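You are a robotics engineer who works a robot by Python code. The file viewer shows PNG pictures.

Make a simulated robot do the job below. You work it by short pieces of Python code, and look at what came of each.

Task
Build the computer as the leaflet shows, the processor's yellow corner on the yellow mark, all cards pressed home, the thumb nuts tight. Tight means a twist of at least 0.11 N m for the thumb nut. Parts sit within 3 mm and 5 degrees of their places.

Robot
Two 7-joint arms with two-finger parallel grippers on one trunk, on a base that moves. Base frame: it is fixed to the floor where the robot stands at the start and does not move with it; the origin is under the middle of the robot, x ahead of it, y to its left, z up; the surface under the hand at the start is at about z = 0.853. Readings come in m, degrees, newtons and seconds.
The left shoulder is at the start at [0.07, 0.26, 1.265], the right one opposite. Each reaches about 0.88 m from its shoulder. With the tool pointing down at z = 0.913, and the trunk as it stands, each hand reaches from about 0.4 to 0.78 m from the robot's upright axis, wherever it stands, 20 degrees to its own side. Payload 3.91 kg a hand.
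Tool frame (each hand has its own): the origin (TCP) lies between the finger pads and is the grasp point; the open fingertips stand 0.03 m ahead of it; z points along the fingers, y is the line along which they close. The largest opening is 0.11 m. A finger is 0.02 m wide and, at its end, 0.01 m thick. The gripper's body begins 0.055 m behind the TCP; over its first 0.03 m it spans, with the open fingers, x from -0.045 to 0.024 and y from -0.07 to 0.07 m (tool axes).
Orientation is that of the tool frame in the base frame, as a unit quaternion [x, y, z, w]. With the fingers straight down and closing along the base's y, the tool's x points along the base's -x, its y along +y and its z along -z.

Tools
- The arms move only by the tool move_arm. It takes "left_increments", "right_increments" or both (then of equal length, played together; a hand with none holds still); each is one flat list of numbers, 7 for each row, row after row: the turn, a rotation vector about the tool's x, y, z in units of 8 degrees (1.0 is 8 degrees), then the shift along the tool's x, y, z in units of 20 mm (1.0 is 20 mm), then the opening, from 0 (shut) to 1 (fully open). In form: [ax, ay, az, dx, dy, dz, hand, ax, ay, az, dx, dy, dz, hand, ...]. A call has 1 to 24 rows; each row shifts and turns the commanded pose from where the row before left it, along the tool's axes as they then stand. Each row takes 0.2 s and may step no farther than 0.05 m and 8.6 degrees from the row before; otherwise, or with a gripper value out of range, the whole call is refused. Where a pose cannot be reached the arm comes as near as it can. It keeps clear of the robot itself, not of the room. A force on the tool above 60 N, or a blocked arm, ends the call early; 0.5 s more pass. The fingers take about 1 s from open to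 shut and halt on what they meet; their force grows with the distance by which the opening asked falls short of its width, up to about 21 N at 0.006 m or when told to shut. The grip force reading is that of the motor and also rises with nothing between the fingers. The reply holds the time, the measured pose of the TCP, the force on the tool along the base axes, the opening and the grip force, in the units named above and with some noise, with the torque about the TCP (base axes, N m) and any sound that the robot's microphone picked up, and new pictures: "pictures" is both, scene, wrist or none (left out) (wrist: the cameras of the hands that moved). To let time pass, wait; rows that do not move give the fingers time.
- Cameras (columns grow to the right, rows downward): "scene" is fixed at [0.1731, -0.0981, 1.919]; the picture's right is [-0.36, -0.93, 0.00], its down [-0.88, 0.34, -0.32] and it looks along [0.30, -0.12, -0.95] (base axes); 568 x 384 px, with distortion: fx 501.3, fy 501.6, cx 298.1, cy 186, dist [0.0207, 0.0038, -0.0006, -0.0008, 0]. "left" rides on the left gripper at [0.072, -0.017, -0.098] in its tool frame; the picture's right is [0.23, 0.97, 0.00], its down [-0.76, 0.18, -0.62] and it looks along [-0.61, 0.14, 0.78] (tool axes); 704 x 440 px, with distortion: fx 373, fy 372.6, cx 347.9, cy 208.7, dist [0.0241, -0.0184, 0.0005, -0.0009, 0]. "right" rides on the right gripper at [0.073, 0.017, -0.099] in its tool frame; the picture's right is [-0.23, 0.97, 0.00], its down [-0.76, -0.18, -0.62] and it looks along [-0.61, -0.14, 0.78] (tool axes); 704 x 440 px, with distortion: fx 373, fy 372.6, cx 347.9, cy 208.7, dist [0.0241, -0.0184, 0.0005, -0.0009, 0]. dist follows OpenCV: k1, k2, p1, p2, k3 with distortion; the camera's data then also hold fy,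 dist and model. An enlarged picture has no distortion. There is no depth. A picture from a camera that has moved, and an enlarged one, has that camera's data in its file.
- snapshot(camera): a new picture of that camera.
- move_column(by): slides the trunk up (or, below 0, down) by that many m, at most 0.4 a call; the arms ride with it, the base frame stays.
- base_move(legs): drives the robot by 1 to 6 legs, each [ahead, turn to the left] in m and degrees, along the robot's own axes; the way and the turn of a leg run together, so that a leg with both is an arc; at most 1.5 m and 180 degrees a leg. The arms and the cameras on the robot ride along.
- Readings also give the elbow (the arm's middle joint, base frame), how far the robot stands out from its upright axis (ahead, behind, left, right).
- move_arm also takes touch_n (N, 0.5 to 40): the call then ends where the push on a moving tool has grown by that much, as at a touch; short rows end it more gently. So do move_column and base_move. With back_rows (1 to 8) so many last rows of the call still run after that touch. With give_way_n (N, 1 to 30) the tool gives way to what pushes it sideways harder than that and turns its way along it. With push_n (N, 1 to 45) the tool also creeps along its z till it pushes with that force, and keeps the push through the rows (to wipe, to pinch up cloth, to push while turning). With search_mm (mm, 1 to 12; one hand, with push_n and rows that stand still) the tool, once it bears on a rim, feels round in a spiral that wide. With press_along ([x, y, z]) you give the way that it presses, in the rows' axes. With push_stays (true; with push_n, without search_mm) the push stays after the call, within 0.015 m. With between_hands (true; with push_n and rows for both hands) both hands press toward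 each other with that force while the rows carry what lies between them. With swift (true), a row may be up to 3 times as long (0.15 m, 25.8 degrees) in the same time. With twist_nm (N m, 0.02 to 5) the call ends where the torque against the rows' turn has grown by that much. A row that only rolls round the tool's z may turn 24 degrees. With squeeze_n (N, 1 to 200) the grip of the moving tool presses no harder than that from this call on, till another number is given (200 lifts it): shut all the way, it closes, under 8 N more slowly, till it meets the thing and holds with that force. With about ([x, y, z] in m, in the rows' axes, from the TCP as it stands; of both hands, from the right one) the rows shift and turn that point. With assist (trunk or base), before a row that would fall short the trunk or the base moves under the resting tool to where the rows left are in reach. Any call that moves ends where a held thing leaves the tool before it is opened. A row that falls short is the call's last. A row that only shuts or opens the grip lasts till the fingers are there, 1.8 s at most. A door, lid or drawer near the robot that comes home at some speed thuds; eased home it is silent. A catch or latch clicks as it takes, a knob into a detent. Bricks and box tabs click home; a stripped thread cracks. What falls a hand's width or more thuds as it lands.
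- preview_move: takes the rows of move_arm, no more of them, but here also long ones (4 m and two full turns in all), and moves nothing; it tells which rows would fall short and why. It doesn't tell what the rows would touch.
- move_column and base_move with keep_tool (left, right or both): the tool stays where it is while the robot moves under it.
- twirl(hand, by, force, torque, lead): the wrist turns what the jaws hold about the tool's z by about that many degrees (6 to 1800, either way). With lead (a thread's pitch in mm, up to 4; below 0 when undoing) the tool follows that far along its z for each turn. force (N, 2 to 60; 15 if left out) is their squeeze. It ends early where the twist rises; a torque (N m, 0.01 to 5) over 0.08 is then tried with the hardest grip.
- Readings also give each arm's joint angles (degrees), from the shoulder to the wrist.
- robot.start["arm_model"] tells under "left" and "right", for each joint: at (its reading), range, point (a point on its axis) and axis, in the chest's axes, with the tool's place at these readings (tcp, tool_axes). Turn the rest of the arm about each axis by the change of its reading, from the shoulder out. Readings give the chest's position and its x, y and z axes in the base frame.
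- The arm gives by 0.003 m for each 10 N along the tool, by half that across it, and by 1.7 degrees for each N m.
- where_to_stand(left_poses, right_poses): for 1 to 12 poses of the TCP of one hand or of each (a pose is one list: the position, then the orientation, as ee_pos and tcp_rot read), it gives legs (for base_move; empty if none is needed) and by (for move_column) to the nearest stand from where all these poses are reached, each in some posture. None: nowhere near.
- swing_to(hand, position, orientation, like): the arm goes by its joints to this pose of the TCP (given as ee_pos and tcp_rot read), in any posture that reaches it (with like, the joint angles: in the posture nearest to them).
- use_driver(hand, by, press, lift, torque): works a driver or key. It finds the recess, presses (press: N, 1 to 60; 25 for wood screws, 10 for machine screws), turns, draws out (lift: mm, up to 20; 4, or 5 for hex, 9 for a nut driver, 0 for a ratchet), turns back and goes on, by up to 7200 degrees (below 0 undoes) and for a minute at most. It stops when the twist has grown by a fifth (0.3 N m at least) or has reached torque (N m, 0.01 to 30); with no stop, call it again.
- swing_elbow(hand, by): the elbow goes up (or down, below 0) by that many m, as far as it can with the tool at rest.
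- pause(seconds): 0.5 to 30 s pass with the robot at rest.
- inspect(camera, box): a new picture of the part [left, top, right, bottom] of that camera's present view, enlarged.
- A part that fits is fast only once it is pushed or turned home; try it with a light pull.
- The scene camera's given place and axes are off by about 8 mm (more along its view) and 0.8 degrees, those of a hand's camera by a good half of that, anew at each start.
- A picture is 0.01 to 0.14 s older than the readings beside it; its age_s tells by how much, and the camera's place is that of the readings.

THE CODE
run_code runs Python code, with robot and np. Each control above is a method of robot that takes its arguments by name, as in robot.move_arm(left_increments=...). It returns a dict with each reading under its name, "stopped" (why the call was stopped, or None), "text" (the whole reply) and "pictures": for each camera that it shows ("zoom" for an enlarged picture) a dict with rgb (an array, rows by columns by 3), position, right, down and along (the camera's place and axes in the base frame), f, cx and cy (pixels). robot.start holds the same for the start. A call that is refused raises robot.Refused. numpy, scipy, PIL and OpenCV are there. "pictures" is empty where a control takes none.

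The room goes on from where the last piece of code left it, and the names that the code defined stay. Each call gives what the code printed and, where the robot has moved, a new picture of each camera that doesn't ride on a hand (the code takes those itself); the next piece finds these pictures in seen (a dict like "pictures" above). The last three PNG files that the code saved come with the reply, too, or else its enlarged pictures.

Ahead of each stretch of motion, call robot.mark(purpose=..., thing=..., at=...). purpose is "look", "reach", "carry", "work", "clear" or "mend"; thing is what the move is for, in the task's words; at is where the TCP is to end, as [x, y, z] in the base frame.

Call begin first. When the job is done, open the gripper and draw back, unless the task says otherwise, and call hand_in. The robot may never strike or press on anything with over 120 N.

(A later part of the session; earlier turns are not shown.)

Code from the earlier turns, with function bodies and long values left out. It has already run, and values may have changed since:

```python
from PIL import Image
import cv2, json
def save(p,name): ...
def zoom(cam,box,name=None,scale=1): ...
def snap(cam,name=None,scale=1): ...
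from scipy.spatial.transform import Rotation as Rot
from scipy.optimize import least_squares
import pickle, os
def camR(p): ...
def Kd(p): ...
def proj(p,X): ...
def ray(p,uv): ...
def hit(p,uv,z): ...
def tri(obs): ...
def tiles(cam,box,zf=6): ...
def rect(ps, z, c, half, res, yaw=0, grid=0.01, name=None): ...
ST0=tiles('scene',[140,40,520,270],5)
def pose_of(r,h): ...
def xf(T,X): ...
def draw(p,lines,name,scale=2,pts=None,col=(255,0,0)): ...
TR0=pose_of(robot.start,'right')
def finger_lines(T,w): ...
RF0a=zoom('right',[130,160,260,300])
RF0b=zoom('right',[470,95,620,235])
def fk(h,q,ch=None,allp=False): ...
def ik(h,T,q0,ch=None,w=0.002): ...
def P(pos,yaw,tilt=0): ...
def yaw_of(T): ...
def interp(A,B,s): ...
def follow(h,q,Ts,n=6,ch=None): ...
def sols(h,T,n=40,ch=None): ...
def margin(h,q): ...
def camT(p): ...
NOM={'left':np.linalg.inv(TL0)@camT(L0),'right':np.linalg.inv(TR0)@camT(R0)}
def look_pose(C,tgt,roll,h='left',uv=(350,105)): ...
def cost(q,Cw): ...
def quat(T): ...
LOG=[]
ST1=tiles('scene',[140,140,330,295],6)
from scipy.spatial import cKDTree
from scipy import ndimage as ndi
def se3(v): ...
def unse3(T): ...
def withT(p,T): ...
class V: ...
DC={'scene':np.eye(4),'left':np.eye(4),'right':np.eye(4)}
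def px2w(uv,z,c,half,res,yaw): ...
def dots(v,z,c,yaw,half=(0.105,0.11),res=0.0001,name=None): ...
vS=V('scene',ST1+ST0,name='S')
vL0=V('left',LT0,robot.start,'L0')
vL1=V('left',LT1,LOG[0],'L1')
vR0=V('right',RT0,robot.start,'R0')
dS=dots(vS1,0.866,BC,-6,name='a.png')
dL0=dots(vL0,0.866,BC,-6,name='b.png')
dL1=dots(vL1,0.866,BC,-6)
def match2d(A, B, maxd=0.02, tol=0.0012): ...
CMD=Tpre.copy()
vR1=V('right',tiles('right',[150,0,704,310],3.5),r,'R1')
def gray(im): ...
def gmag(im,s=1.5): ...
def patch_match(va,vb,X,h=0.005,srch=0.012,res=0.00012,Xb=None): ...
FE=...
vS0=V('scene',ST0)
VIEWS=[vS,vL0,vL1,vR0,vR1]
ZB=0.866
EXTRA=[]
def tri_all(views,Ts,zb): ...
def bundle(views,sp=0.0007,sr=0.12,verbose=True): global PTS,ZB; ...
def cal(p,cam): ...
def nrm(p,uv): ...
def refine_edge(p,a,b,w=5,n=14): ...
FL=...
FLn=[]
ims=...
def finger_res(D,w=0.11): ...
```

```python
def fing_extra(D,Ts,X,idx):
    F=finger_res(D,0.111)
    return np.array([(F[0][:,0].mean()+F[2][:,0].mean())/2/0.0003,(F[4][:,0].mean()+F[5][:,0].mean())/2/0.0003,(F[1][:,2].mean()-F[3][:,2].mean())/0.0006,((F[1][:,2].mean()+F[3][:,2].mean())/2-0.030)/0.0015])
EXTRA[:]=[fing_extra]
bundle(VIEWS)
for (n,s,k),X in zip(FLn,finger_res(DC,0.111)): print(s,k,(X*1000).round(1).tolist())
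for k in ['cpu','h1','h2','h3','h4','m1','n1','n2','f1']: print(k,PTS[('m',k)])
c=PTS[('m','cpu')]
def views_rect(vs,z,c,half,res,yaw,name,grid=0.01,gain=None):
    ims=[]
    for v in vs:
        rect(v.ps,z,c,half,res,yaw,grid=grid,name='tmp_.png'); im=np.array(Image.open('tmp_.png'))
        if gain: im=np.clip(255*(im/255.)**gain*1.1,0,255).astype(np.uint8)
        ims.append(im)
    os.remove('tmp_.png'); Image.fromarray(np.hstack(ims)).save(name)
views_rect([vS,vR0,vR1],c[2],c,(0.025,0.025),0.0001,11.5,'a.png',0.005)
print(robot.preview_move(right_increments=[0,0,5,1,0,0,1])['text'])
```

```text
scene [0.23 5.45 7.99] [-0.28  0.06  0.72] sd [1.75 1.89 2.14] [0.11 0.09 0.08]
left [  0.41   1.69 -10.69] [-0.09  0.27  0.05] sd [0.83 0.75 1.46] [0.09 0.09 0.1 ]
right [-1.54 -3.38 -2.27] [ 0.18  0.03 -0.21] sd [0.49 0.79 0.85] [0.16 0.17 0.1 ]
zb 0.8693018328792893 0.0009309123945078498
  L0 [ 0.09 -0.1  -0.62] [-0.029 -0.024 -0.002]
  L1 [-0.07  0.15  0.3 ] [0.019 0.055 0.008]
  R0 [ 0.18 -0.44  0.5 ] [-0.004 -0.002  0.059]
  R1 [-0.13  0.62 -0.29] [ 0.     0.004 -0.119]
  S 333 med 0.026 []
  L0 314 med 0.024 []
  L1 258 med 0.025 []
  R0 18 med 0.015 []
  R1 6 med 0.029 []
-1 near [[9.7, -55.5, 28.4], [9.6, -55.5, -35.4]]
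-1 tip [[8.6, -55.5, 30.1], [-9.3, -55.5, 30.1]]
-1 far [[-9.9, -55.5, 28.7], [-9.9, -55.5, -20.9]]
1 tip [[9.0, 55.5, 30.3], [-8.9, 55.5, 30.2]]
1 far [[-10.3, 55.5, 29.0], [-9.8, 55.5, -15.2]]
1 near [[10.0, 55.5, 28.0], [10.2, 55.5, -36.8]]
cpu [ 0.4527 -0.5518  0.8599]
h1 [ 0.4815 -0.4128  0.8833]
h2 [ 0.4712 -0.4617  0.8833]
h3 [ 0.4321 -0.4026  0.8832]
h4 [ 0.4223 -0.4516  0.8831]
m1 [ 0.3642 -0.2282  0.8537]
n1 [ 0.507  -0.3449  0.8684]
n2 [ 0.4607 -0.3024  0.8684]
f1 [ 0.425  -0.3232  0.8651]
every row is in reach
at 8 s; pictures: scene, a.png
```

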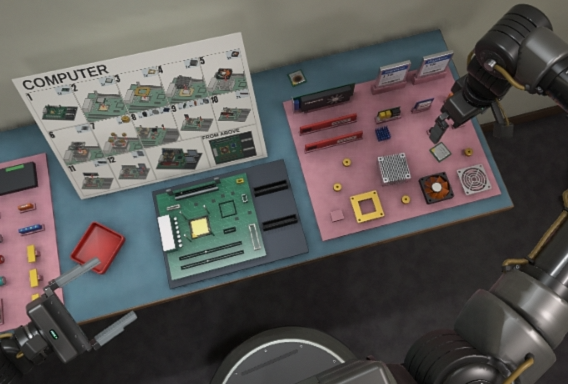

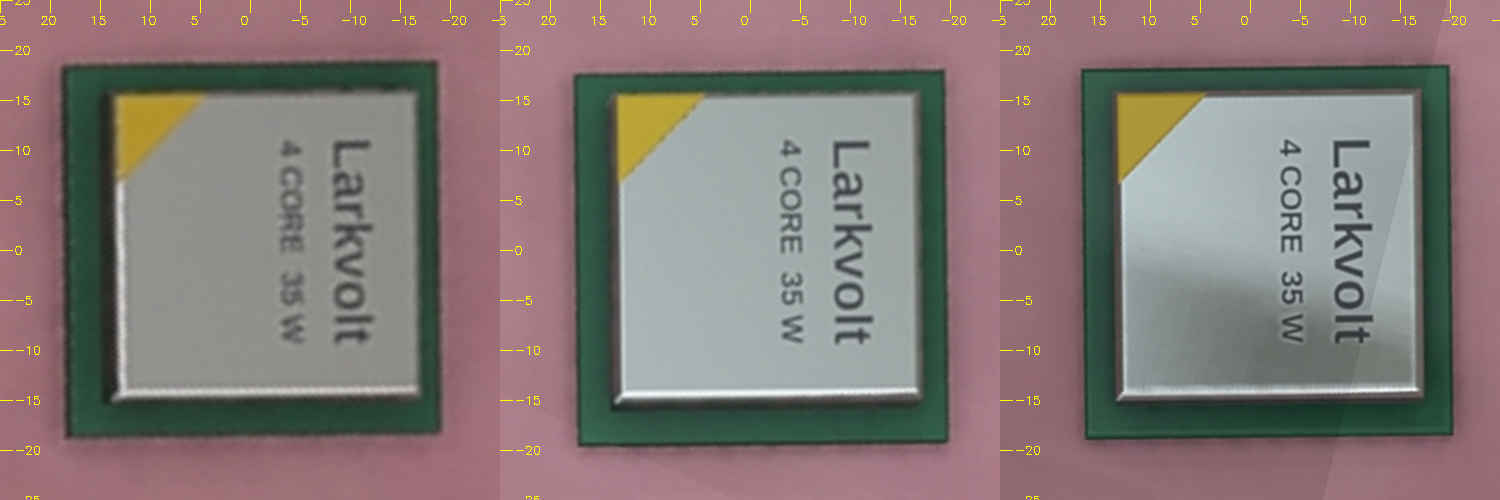

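```python
MOS={}
def views_rect(vs,z,c,half,res,yaw,name,grid=0.01,gain=None,cols=None,frame=None):
    ims=[]
    for v in vs:
        im=rect(v.ps,z,c,half,res,yaw,grid=0)
        if gain: im=np.clip(255*(im/255.)**gain*1.1,0,255).astype(np.uint8)
        if grid:
            for g in np.arange(-int(half[0]/grid),int(half[0]/grid)+1)*grid:
                r_=int(round((half[0]-g)/res)); cv2.line(im,(0,r_),(8,r_),(255,255,0),1); cv2.putText(im,f'{g*1000:.0f}',(10,r_+4),0,0.38,(255,255,0),1)
            for g in np.arange(-int(half[1]/grid),int(half[1]/grid)+1)*grid:
                r_=int(round((half[1]-g)/res)); cv2.line(im,(r_,0),(r_,8),(255,255,0),1); cv2.putText(im,f'{g*1000:.0f}',(r_-10,20),0,0.38,(255,255,0),1)
        ims.append(im)
    cols=cols or len(ims)
    while len(ims)%cols: ims.append(np.zeros_like(ims[0]))
    Image.fromarray(np.vstack([np.hstack(ims[i:i+cols]) for i in range(0,len(ims),cols)])).save(name)
    MOS[name[0]]=dict(vs=vs,z=z,c=np.array(c[:2]),half=half,res=res,yaw=yaw,w=ims[0].shape[1],h=ims[0].shape[0],cols=cols,Ts=[v.T.copy() for v in vs])
def pk(m,*uvs,z=None):
    M=MOS[m]; A=np.zeros((3,3)); b=np.zeros(3); L=[]
    for u,vv in uvs:
        i=int(u//M['w'])+M['cols']*int(vv//M['h']); W=px2w([u%M['w'],vv%M['h']],M['z'],M['c'],M['half'],M['res'],M['yaw'])
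        T=M['vs'][i].T@np.linalg.inv(M['Ts'][i]); W=xf(T,W); o=M['vs'][i].T[:3,3]; d=(W-o)/np.linalg.norm(W-o)
        Q=np.eye(3)-np.outer(d,d); A+=Q; b+=Q@o; L.append((Q,o))
    if z is not None: A[2,2]+=1e5; b[2]+=1e5*z
    X=np.linalg.solve(A,b); e=max(np.linalg.norm(Q@(X-o)) for Q,o in L)
    if e>0.0003: print('   pick residual mm',round(e*1000,2))
    return X
def quad(Q):
    Q=np.array(Q); c=Q.mean(0); ex=(Q[0]+Q[1]-Q[2]-Q[3])/2; ey=(Q[0]+Q[3]-Q[1]-Q[2])/2
    lx,ly=np.linalg.norm(ex),np.linalg.norm(ey)
    y1=np.degrees(np.arctan2(ex[1],ex[0])); y2=np.degrees(np.arctan2(-ey[0],ey[1])); y2=y1+(y2-y1+180)%360-180
    yaw=(y1*lx**2+y2*ly**2)/(lx**2+ly**2)
    print('centre',c,'size mm',round(lx*1000,2),round(ly*1000,2),'yaw',round(yaw,2),'z',Q[:,2]); return c,yaw
views_rect([vS,vR0,vR1],c[2],c,(0.025,0.025),0.0001,11.5,'a.png',0.005)
cpu_c,cpu_yaw=quad([pk('a',(63,66),(574,74),(1081,70)),pk('a',(438,60),(945,69),(1449,65)),pk('a',(441,434),(949,441),(1453,434)),pk('a',(66,438),(578,446),(1086,439))])
os.remove('a.png')
sc=vS.hit(vS.norm([0.4955,0.0035,0.87]),0.872)
views_rect([vS,vL0,vL1],ZB+0.003,[0.488,0.004],(0.032,0.032),0.0001,-6,'b.png',0.005,gain=0.6)
```

```text
centre [ 0.4538 -0.5534  0.8565] size mm 37.34 37.29 yaw 12.12 z [0.8565 0.8569 0.8567 0.8559]
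at 8 s; pictures: b.png
```

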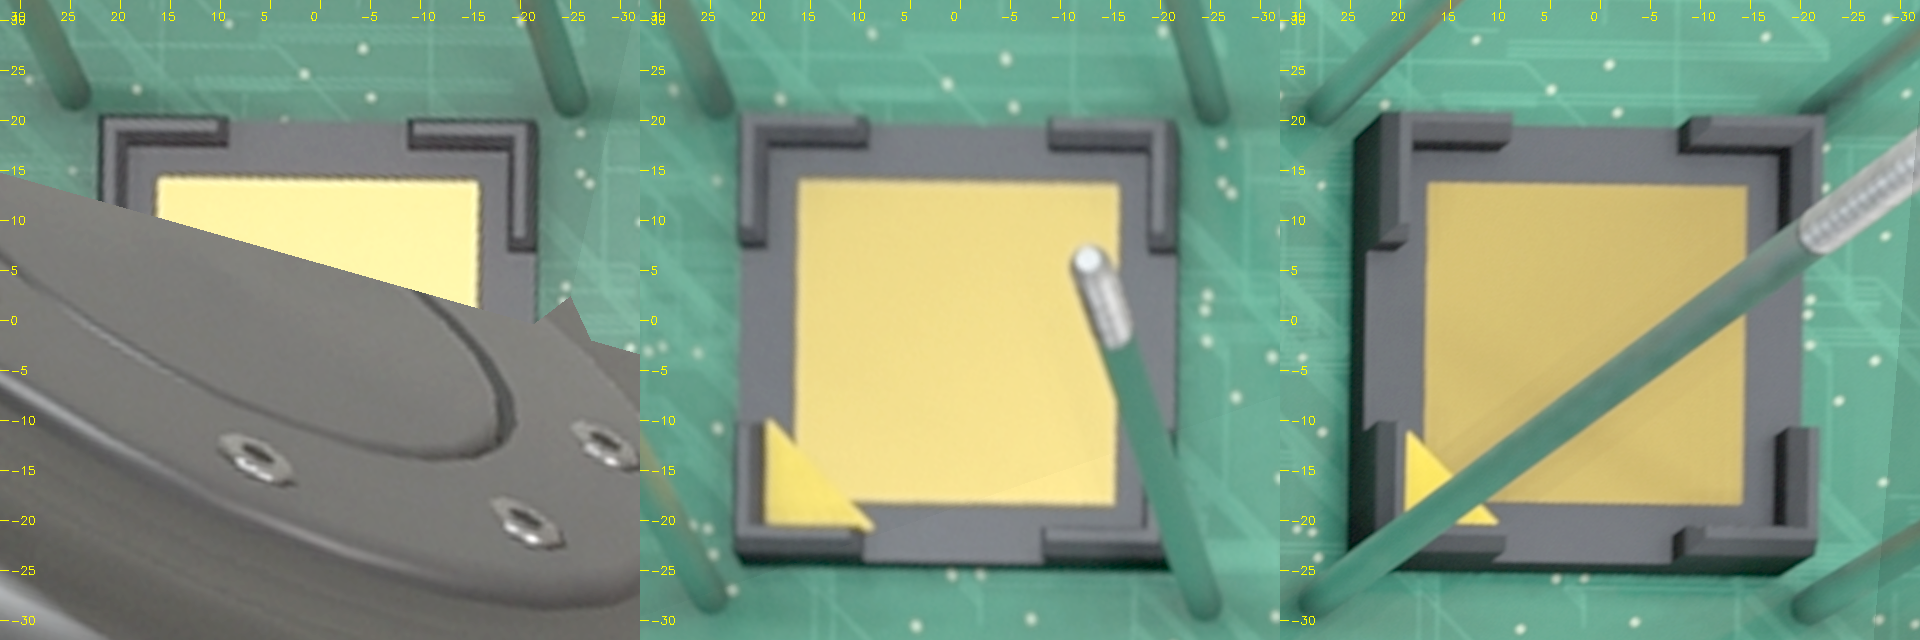

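```python
def sv(t): return V('scene',t,name='S')
vS.raw=ST1; vS0=sv(ST0)
views_rect([vS,vL0,vL1],ZB+0.003,[0.488,0.004],(0.032,0.032),0.0001,-6,'b.png',0.005,gain=0.6)
pad=[pk('b',(157,177),(798,179),(1427,182)),pk('b',(479,179),(1119,183),(1747,186)),pk('b',(1115,506),(1743,505))]
print('pad',np.array(pad)-[0,0,ZB])
print('bracket top',pk('b',(1381,113),(742,115),(101,115))-[0,0,ZB],pk('b',(1825,117),(1177,120),(537,120))-[0,0,ZB])
print('triangle',pk('b',(767,419),(1407,431))-[0,0,ZB])
views_rect([vS,vL0,vL1],ZB+0.05,[0.488,0.004],(0.032,0.032),0.0001,-6,'a.png',0.005)
views_rect([vS],ZB,[0.487,-0.02],(0.105,0.11),0.00015,-6.5,'c.png',0.01)
```

```text
pad [[ 0.5042  0.0188  0.0021]
 [ 0.5006 -0.0132  0.002 ]
 [ 0.4686 -0.0093  0.002 ]]
bracket top [0.5108 0.0236 0.003 ] [ 0.5054 -0.0197  0.0036]
   pick residual mm 0.51
triangle [0.4795 0.0242 0.0031]
at 8 s; pictures: b.png, a.png, c.png
```

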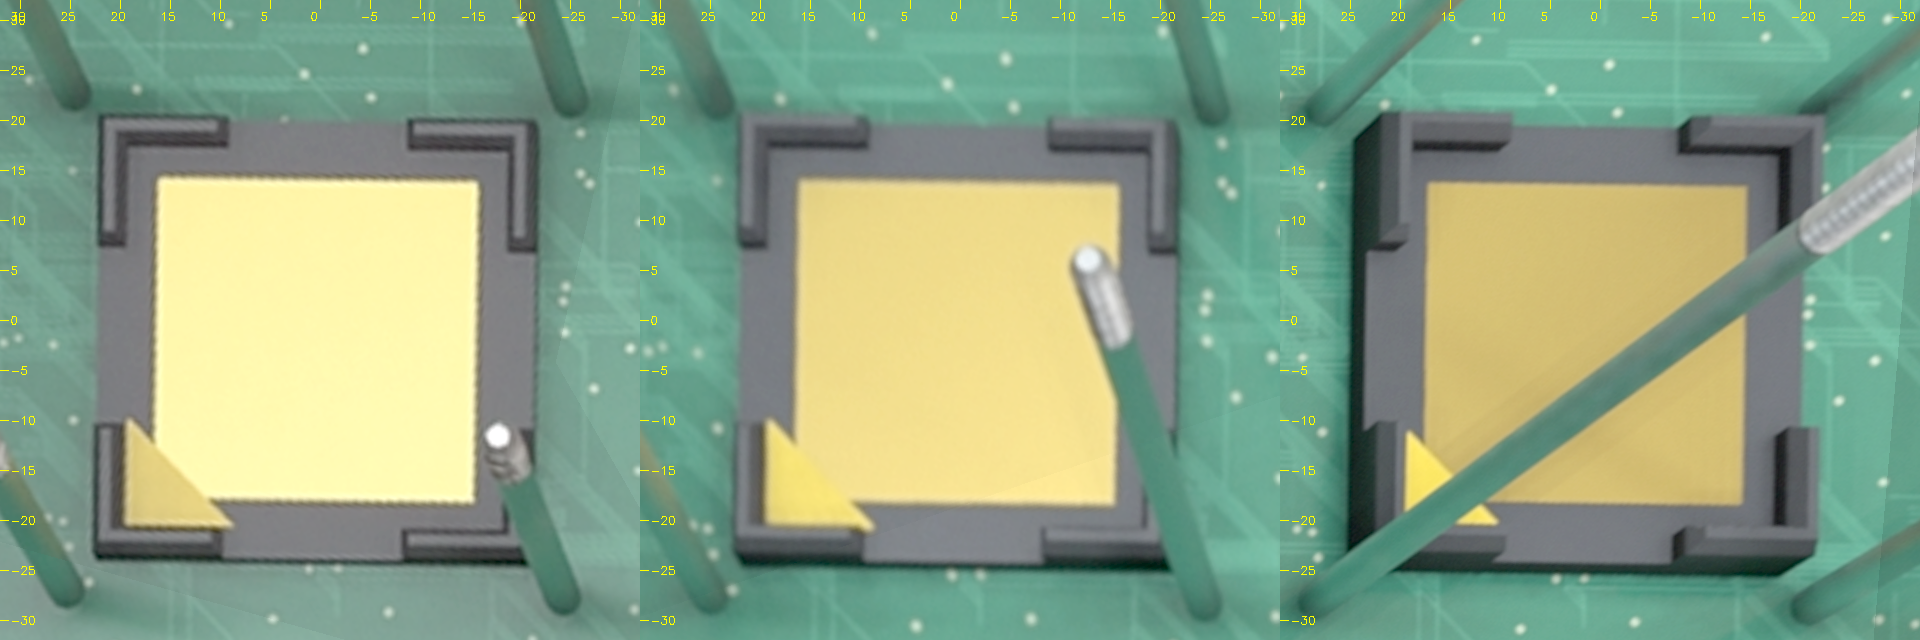

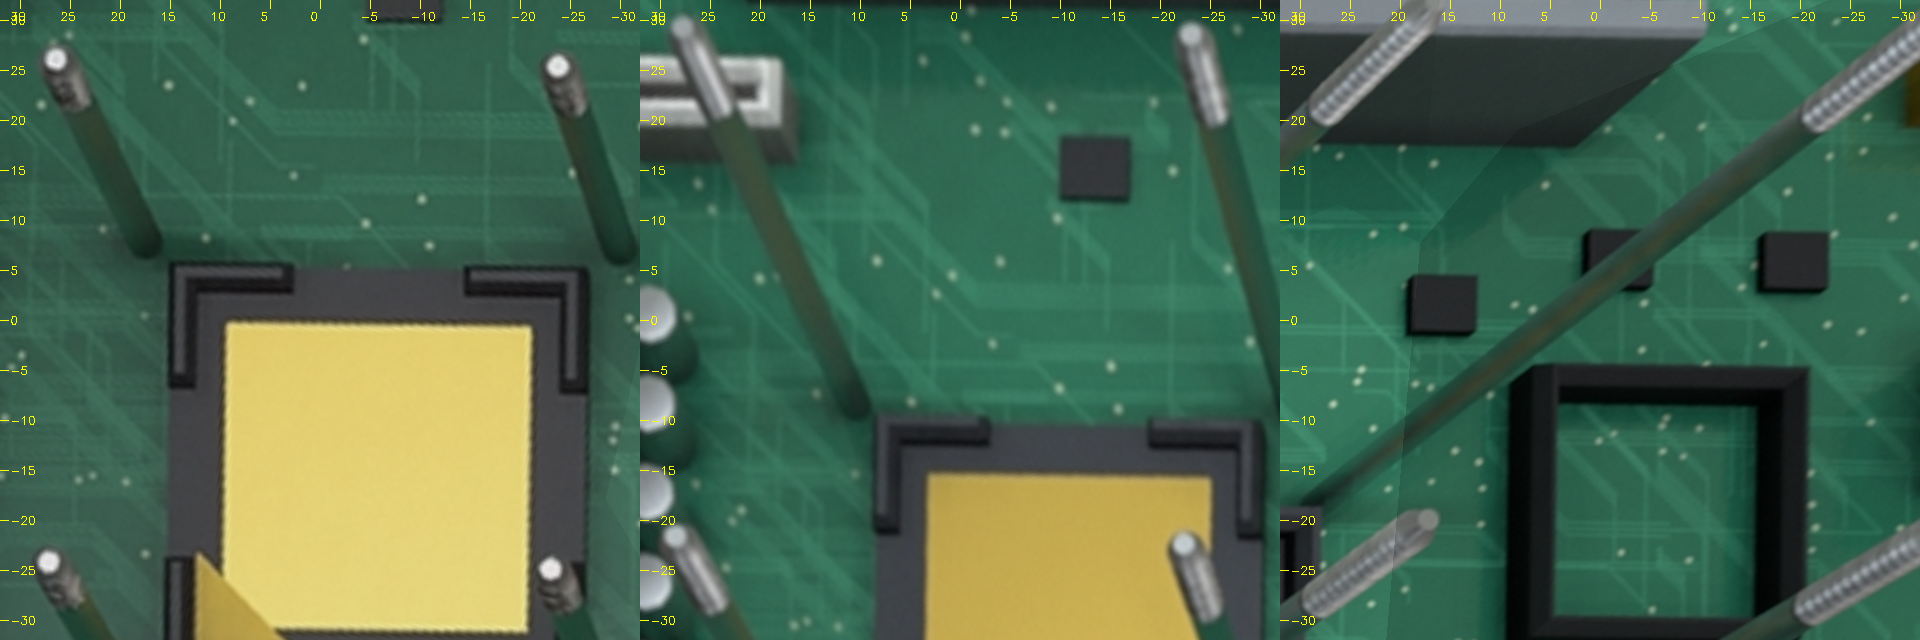

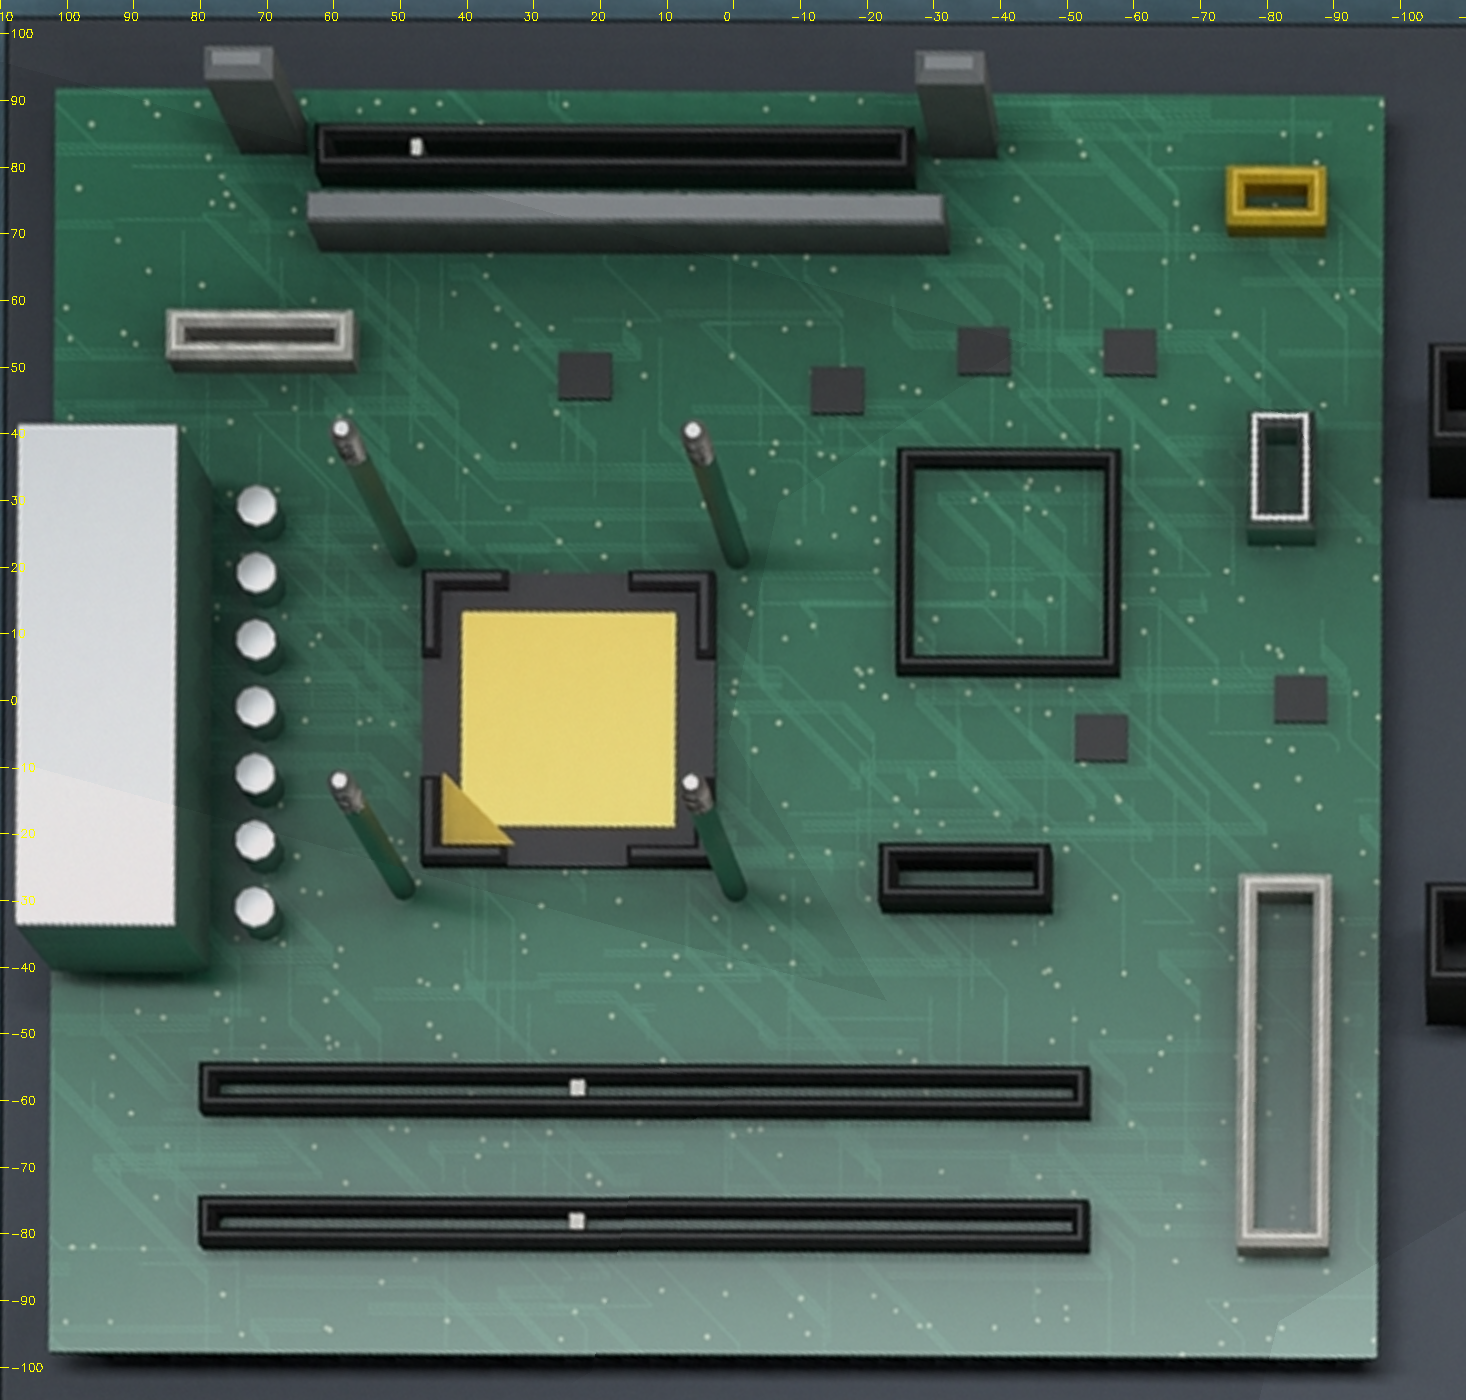

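```python
bc,byaw=quad([pk('c',(55,89),z=ZB),pk('c',(1385,96),z=ZB),pk('c',(1377,1357),z=ZB),pk('c',(49,1351),z=ZB)])
posts=[pk('a',(55,59),(683,27)),pk('a',(557,66),(1190,34)),pk('a',(550,569),(1184,543)),pk('a',(49,561),(676,537),(1428,520))]
pc,pyaw=quad(posts)
def Tz(c,yaw):
    T=np.eye(4); T[:3,:3]=Rot.from_euler('z',yaw,degrees=True).as_matrix(); T[:3,3]=c; return T
TB=Tz([bc[0],bc[1],ZB],byaw); SC=200/199.4
def toB(X): return xf(np.linalg.inv(TB),X)
print('posts',toB(posts)*SC*1000,'pad',toB(pad)*SC*1000)
dk=[k for k in PTS if k[0]=='d']; BD={k:np.r_[toB(PTS[k])[:2]*SC,0] for k in dk}
# add dots seen by only one view
for v,dd in ((vS,dS),(vL0,dL0),(vL1,dL1)):
    X=toB(v.hit(dd,ZB))*SC; t=cKDTree(np.array(list(BD.values()))[:,:2]); d,_=t.query(X[:,:2]); print(v.name,(d>0.001).sum())
BDk=list(BD); BDx=np.array([BD[k] for k in BDk]); BDt=cKDTree(BDx[:,:2])
def bundle(views,sp=0.0007,sr=0.12,verbose=True):
    global ZB,PTS,TB
    cnt={}
    for v in views:
        for k in v.obs:
            if k[0]!='d': cnt[k]=cnt.get(k,0)+1
    keys=[k for k in cnt if cnt[k]>1]; idx={k:i for i,k in enumerate(keys)}
    O=[];OD=[]
    for v in views:
        ks=[k for k in v.obs if k in idx]; n=np.array([v.obs[k] for k in ks]).reshape(-1,2)
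        d=np.c_[n,np.ones(len(n))]; O.append((np.array([idx[k] for k in ks],int),d/np.linalg.norm(d,axis=1,keepdims=True),ks))
        ks=[k for k in v.obs if k in BD]; ks=ks[::max(1,len(ks)//80)]; OD.append((np.array([BD[k] for k in ks]).reshape(-1,3),np.array([v.obs[k] for k in ks]).reshape(-1,2)))
    cams=['scene','left','right']; hv=[i for i,v in enumerate(views) if v.cam!='scene']
    pri={'scene':(0.007,0.6),'left':(0.005,0.35),'right':(0.004,0.35)}
    def poses(x):
        D={c:se3(x[6*i:6*i+6]) for i,c in enumerate(cams)}; Ts=[v.T0@D[v.cam] for v in views]
        for j,i in enumerate(hv): Ts[i]=Ts[i]@se3(x[22+6*j:28+6*j])
        return D,Ts,Tz(x[18:21],np.degrees(x[21]))
    def pts(Ts):
        A=np.zeros((len(keys),3,3)); b=np.zeros((len(keys),3)); Ms=[]
        for (ii,d,_),T,v in zip(O,Ts,views):
            w=d@T[:3,:3].T; M=np.eye(3)-w[:,:,None]*w[:,None,:]; Ms.append(M); A[ii]+=M; b[ii]+=M@T[:3,3]
        return np.linalg.solve(A,b[...,None])[...,0],Ms
    def rob(e):
        nr=np.linalg.norm(e,axis=1,keepdims=True)+1e-9; return (e*np.sqrt(4*np.log1p(nr**2/4))/nr).ravel()
    def f(x):
        D,Ts,B=poses(x); X,Ms=pts(Ts); res=[]
        for (ii,d,_),(bx,bn),T,M in zip(O,OD,Ts,Ms):
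            if len(ii): res.append(rob(np.einsum('nij,nj->ni',M,X[ii]-T[:3,3])/0.00008))
            if len(bx): Xc=(xf(B,bx)-T[:3,3])@T[:3,:3]; res.append(rob((Xc[:,:2]-bn*Xc[:,2:])/0.0001))
        for i,c in enumerate(cams): res+= [x[6*i:6*i+3]/pri[c][0],np.degrees(x[6*i+3:6*i+6])/pri[c][1]]
        for j in range(len(hv)): res+= [x[22+6*j:25+6*j]/sp,np.degrees(x[25+6*j:28+6*j])/sr]
        for g in EXTRA: res.append(g(D,Ts,X,idx))
        return np.concatenate(res)
    x0=np.r_[np.concatenate([unse3(DC[c]) for c in cams]),TB[:3,3],np.arctan2(TB[1,0],TB[0,0]),np.concatenate([unse3(np.linalg.inv(views[i].T0@DC[views[i].cam])@views[i].T) for i in hv])]
    s=least_squares(f,x0,x_scale=0.001,max_nfev=40); x=s.x; D,Ts,TB=poses(x); DC.update(D); ZB=x[20]
    X,Ms=pts(Ts); PTS={k:X[i] for k,i in idx.items()}
    for v,T in zip(views,Ts): v.T=T
    vS0.T=vS.T
    if verbose:
        sd=np.sqrt(np.diag(np.linalg.inv(s.jac.T@s.jac)))
        for i,c in enumerate(cams): print(c,np.round(x[6*i:6*i+3]*1000,2),np.round(np.degrees(x[6*i+3:6*i+6]),2),'sd',np.round(sd[6*i:6*i+3]*1000,2),np.round(np.degrees(sd[6*i+3:6*i+6]),2))
        print('board',x[18:21],np.degrees(x[21]).round(2),sd[18:21])
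        for j,i in enumerate(hv): print(' ',views[i].name,'base mm',np.round(Ts[i][:3,:3]@x[22+6*j:25+6*j]*1000,2),np.round(Ts[i][:3,:3]@np.degrees(x[25+6*j:28+6*j]),3))
        for (ii,d,ks),T,M,v in zip(O,Ts,Ms,views):
            if len(ii):
                e=np.linalg.norm(np.einsum('nij,nj->ni',M,X[ii]-T[:3,3]),axis=1)*1000
                bad=[(k[1],round(float(a),2)) for k,a in zip(ks,e) if a>0.25][:8]
                if bad: print(' ',v.name,bad)
bundle(VIEWS)
for k in ['cpu','h1','h2','h3','h4','m1']: print(k,PTS[('m',k)])
```

```text
centre [ 0.4838 -0.0171  0.8693] size mm 189.23 199.35 yaw -6.8 z [0.8693 0.8693 0.8693 0.8693]
centre [0.4863 0.0048 0.927 ] size mm 49.92 49.77 yaw -6.82 z [0.9269 0.9271 0.9273 0.927 ]
posts [[ 24.9671  47.0991  57.7732]
 [ 24.8712  -2.816   57.9565]
 [-25.2183  -2.8977  58.1263]
 [-25.0868  47.0274  57.8231]] pad [[ 16.0719  38.1976   2.0848]
 [ 16.2452   5.9016   1.9889]
 [-16.1303   5.9258   2.0151]]
S 23
L0 23
L1 19
scene [0.48 5.06 4.67] [-0.29  0.03  0.66] sd [0.98 0.99 1.1 ] [0.04 0.05 0.07]
left [  0.8    2.25 -12.33] [-0.1   0.27  0.  ] sd [0.79 0.61 1.24] [0.08 0.08 0.1 ]
right [-1.51 -2.79 -3.05] [ 0.17  0.02 -0.27] sd [0.48 0.73 0.76] [0.15 0.17 0.09]
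board [ 0.4837 -0.0162  0.8694] -6.74 [0.0009 0.0007 0.0009]
  L0 base mm [-0.59  0.18  0.11] [ 0.012 -0.018  0.012]
  L1 base mm [ 0.36  0.29 -0.24] [-0.005  0.011 -0.017]
  R0 base mm [-0.11 -0.02 -0.43] [ 0.008 -0.013 -0.046]
  R1 base mm [ 0.38 -0.46  0.63] [-0.111 -0.007  0.089]
cpu [ 0.4531 -0.5524  0.8602]
h1 [ 0.4818 -0.413   0.8835]
h2 [ 0.4715 -0.4621  0.8836]
h3 [ 0.4322 -0.4029  0.8835]
h4 [ 0.4225 -0.452   0.8835]
m1 [ 0.364  -0.2281  0.8537]
at 8 s; pictures: none, as the robot has not moved
```

```python
from scipy.interpolate import PchipInterpolator
NI=np.linalg.inv(NOM['right']); OPEN=1.0
def rows_from(A,Ts,ops):
    out=[]
    for B,o in zip(Ts,ops):
        D=np.linalg.inv(A)@B; out+=list(np.degrees(Rot.from_matrix(D[:3,:3]).as_rotvec())/8)+list(D[:3,3]/0.02)+[float(np.clip(o,0,1))]; A=B
    return [float(x) for x in out]
def ease(n,a=0.3):
    t=np.linspace(0,1,n*20+1); v=np.minimum(1,np.minimum(t,1-t)/a+0.08); s=np.r_[0,np.cumsum((v[1:]+v[:-1])/2)]; return (s/s[-1])[20::20]
def line(A,B,n): return [interp(A,B,s) for s in ease(n)]
def tool_now():
    global PIC
    PIC=snap('right'); return camT(PIC)@NI
def show(T): 
    z=T[:3,2]; return f'{(T[:3,3]*1000).round(2)} yaw {yaw_of(T):.2f} lean {np.degrees(z[:2]).round(2)}'
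def run(Ts,w=None,quiet=False,**kw):
    # Ts: commanded poses, one a row; w: opening in m (one value, or one a row)
    global CMD,OPEN,LAST,NOW
    ops=[OPEN]*len(Ts) if w is None else (list(np.array(w)/0.11) if np.ndim(w) else [w/0.11]*len(Ts))
    r=robot.move_arm(right_increments=rows_from(CMD,Ts,ops),**kw); LOG.append(r); LAST=r
    CMD=Ts[-1].copy(); OPEN=ops[-1]; NOW=tool_now()
    if not quiet: report(r)
    return r
def report(r):
    skip=('left_','trunk','robot x','stands','chest','right_','time_s')
    print(f"t {r['time_s']} stopped: {r['stopped']} |",' | '.join(l for l in r['text'].split('\n') if not l.startswith(skip)))
    print('  cmd',show(CMD)); print('  now',show(NOW),'read',r['right_ee_pos'])
    print('  F',r['right_wrist_force'],'M',r['right_torque'],'w',r['right_gripper_width'],'grip',r['right_grasp_force'],'q',np.round(r['right_joint angles']),'chest z',r['chest position'][2])
cpu_c=np.array([0.4542,-0.5540,0.8567])
T1=P([cpu_c[0],cpu_c[1],0.8567+0.03+0.016],12.15)
r=run(line(CMD,T1,8),w=np.linspace(0.10,0.036,8))
snap('right','a.png',1.7)
vR2=V('right',tiles('right',[200,60,560,320],4),r,'R2')
```

```text
t 9.8 stopped: None | right joints allow a turn about the tool's z of: [70.0, -270.0]
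  cmd [ 454.2 -554.   902.7] yaw 12.15 lean [0. 0.]
  now [ 453.67 -552.35  903.11] yaw 11.91 lean [-0.07 -0.04] read [0.4532, -0.5534, 0.9021]
  F [-0.6, 0.0, 0.8] M [0.04, 0.0, -0.02] w 0.0362 grip 0.1 q [  98.   66. -125.   90.  -63.    4.  101.] chest z 1.2654
at 10 s; pictures: scene, a.png
```

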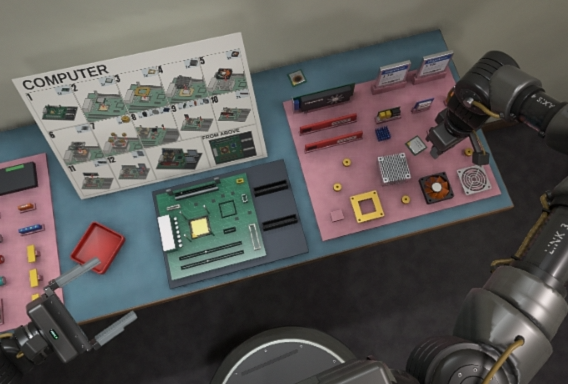

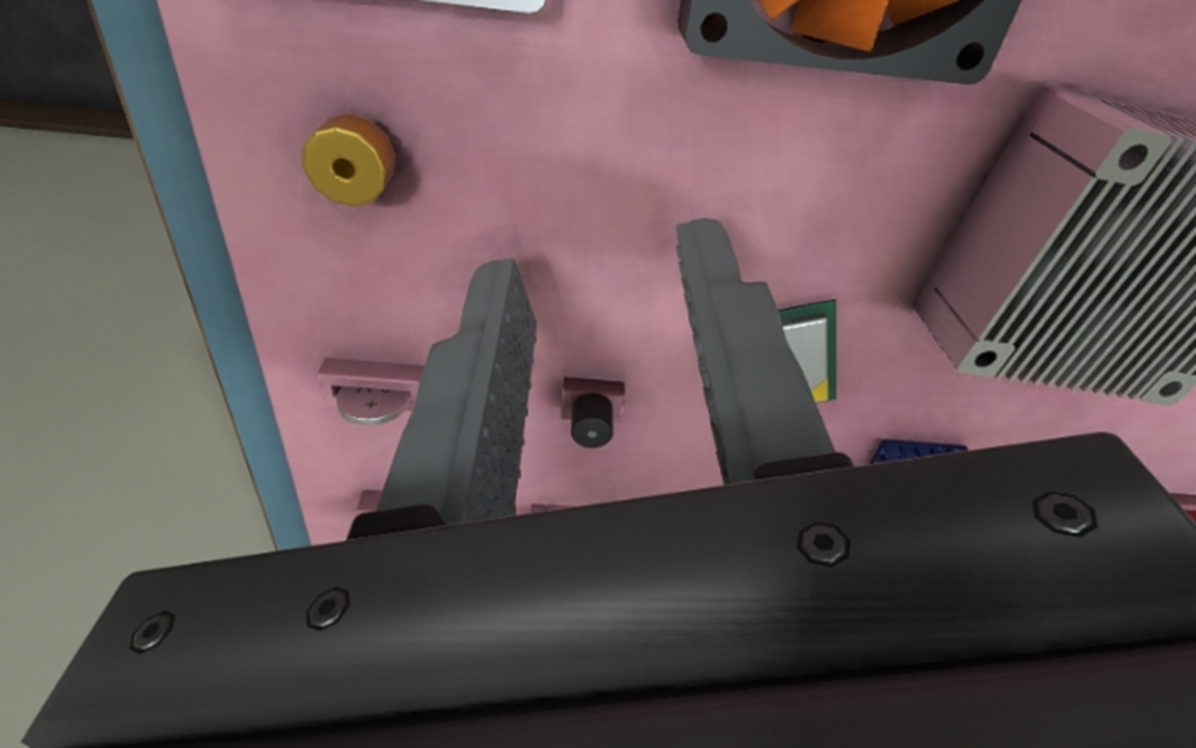

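```python
ST2=tiles('scene',[280,40,510,245],6); vS2=sv(ST2)
views_rect([vS0,vS2],0.858,[0.50,-0.44],(0.2,0.23),0.0005,-6.7,'a.png',0.05)
views_rect([vS2,vR2],0.8602,[0.485,-0.505],(0.04,0.04),0.0001,0,'b.png',0.01)
print(robot.mark.__doc__ if hasattr(robot.mark,'__doc__') else '')
```

```text
None
at 10 s; pictures: a.png, b.png
```

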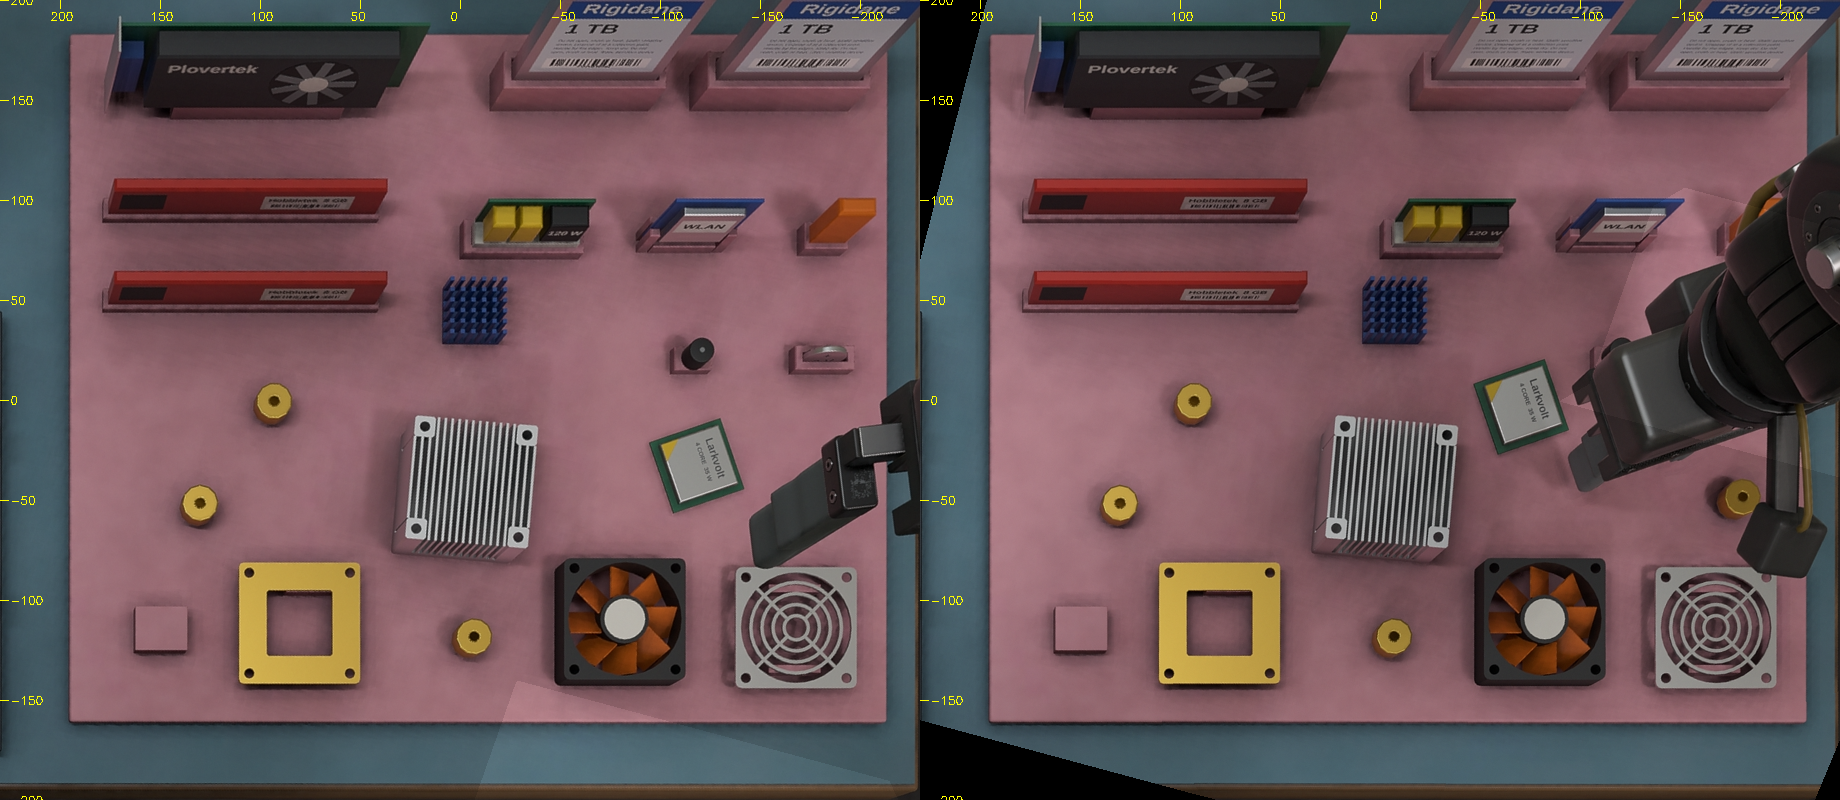

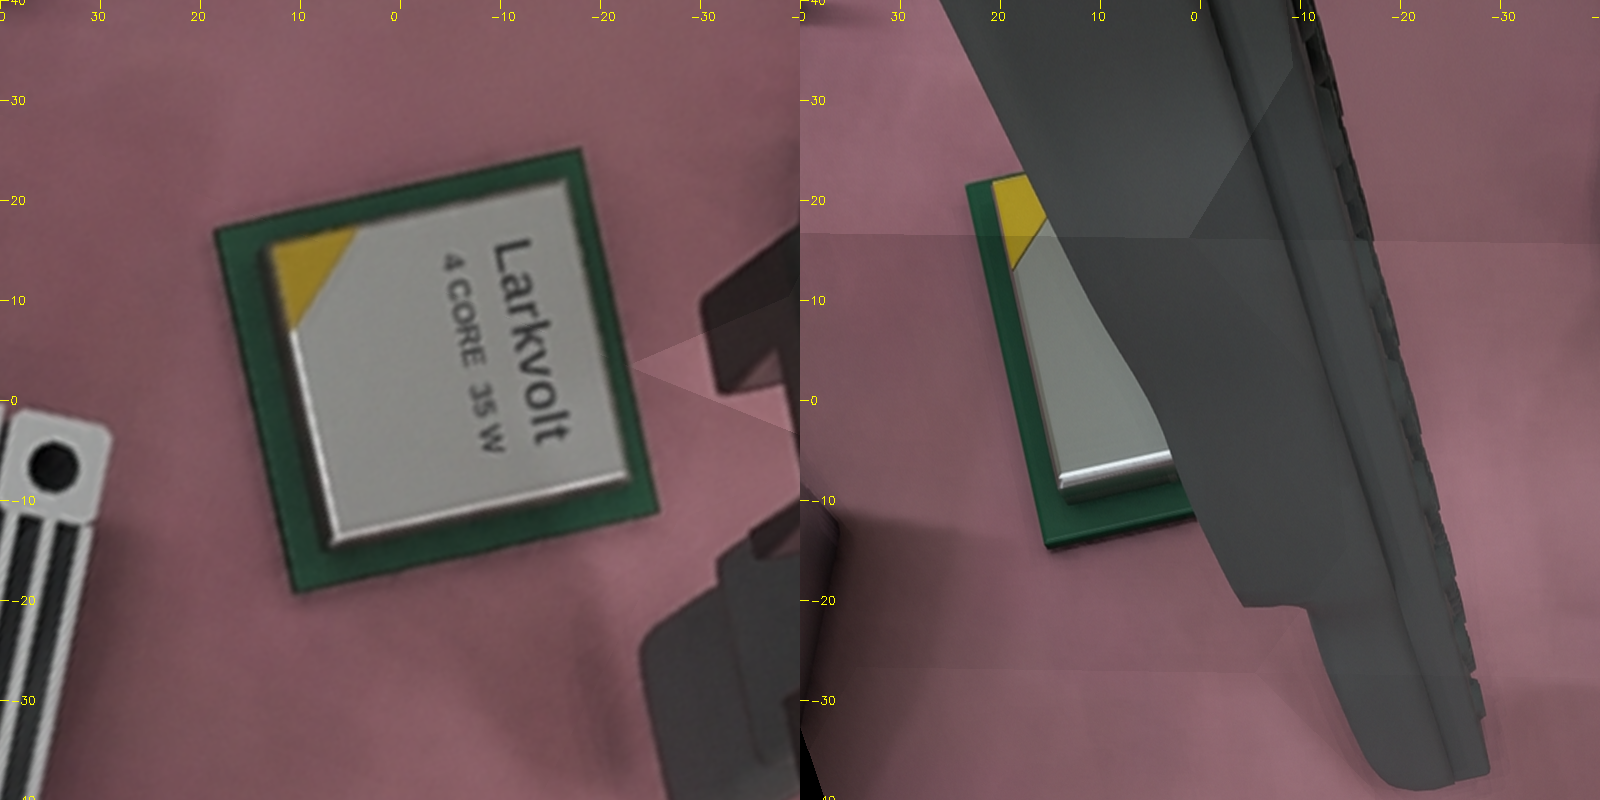

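```python
vR2b=V('right',tiles('right',[180,0,704,320],4),None,'R2b'); vS3=sv(tiles('scene',[370,110,470,180],6))
print(vR2b.raw[0]['position'],vR2.raw[0]['position'],vR2b.raw[0]['age_s'],vS3.raw[0]['age_s'])
views_rect([vS3,vR2b],0.8602,[0.485,-0.505],(0.04,0.04),0.0001,0,'b.png',0.01)
views_rect([vS0,vR2b],0.8835,[0.45,-0.45],(0.04,0.04),0.0001,0,'a.png',0.01)
```

```text
[ 0.3796 -0.5517  1.0028] [ 0.3796 -0.5517  1.0028] 0.039 0.107
at 10 s; pictures: b.png, a.png
```

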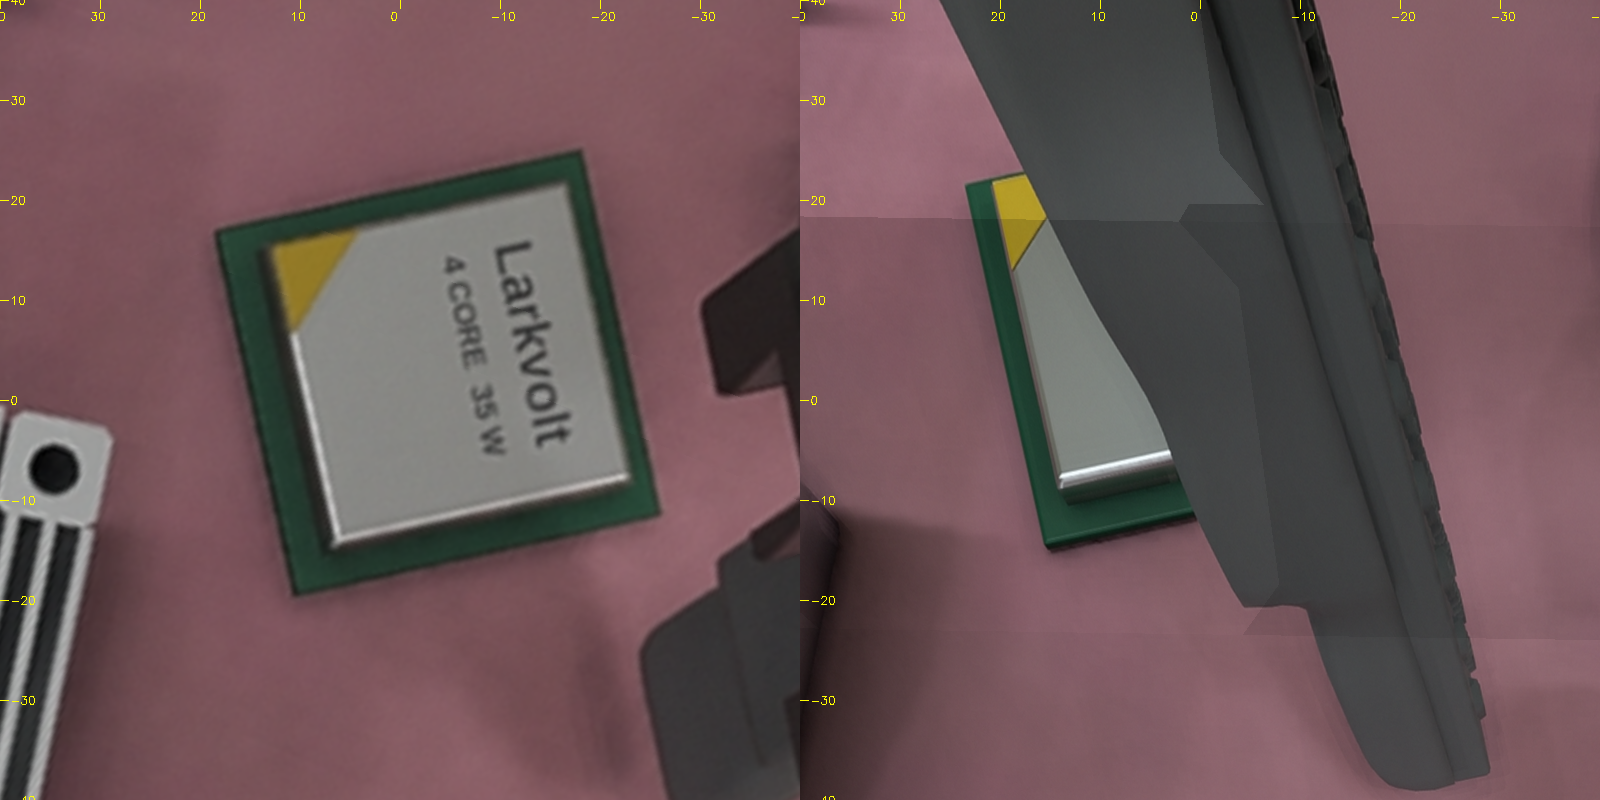

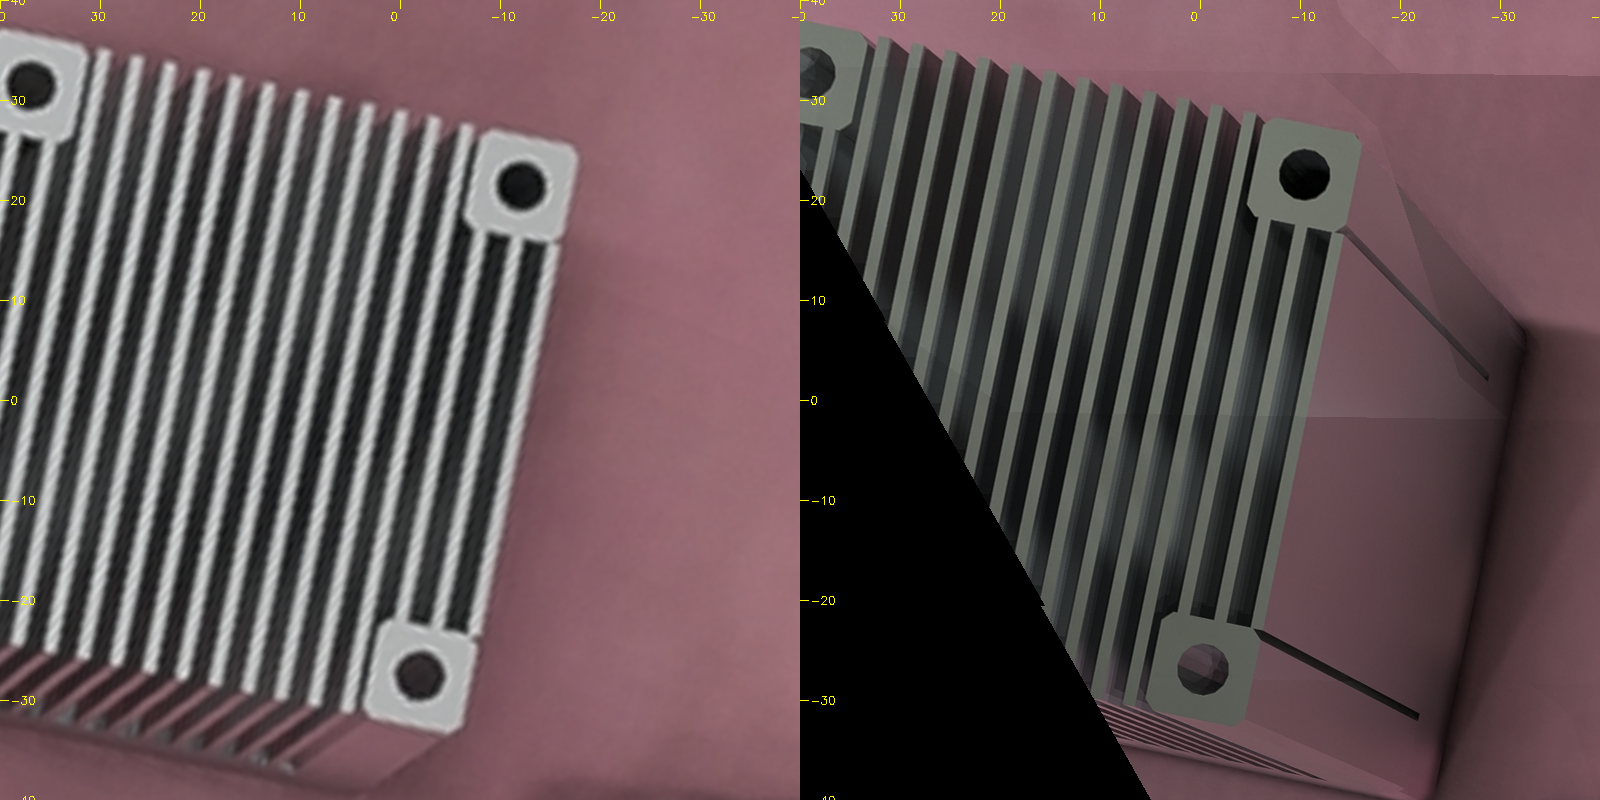

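```python
r=robot.pause(seconds=0.7); LOG.append(r); NOW=tool_now(); report(r)
vR2b=V('right',tiles('right',[180,0,704,320],4),r,'R2b'); vS3=sv(tiles('scene',[370,105,470,180],6))
views_rect([vS3,vR2b],0.8602,[0.495,-0.495],(0.04,0.04),0.0001,0,'b.png',0.01)
```

```text
t 10.8 stopped: None | 
  cmd [ 454.2 -554.   902.7] yaw 12.15 lean [0. 0.]
  now [ 453.82 -552.32  903.34] yaw 11.90 lean [-0.04 -0.02] read [0.454, -0.5532, 0.9025]
  F [-0.3, -0.2, 0.7] M [-0.01, -0.01, 0.03] w 0.0362 grip 0.1 q [  98.   66. -125.   90.  -63.    4.  101.] chest z 1.2654
at 11 s; pictures: scene, b.png
```

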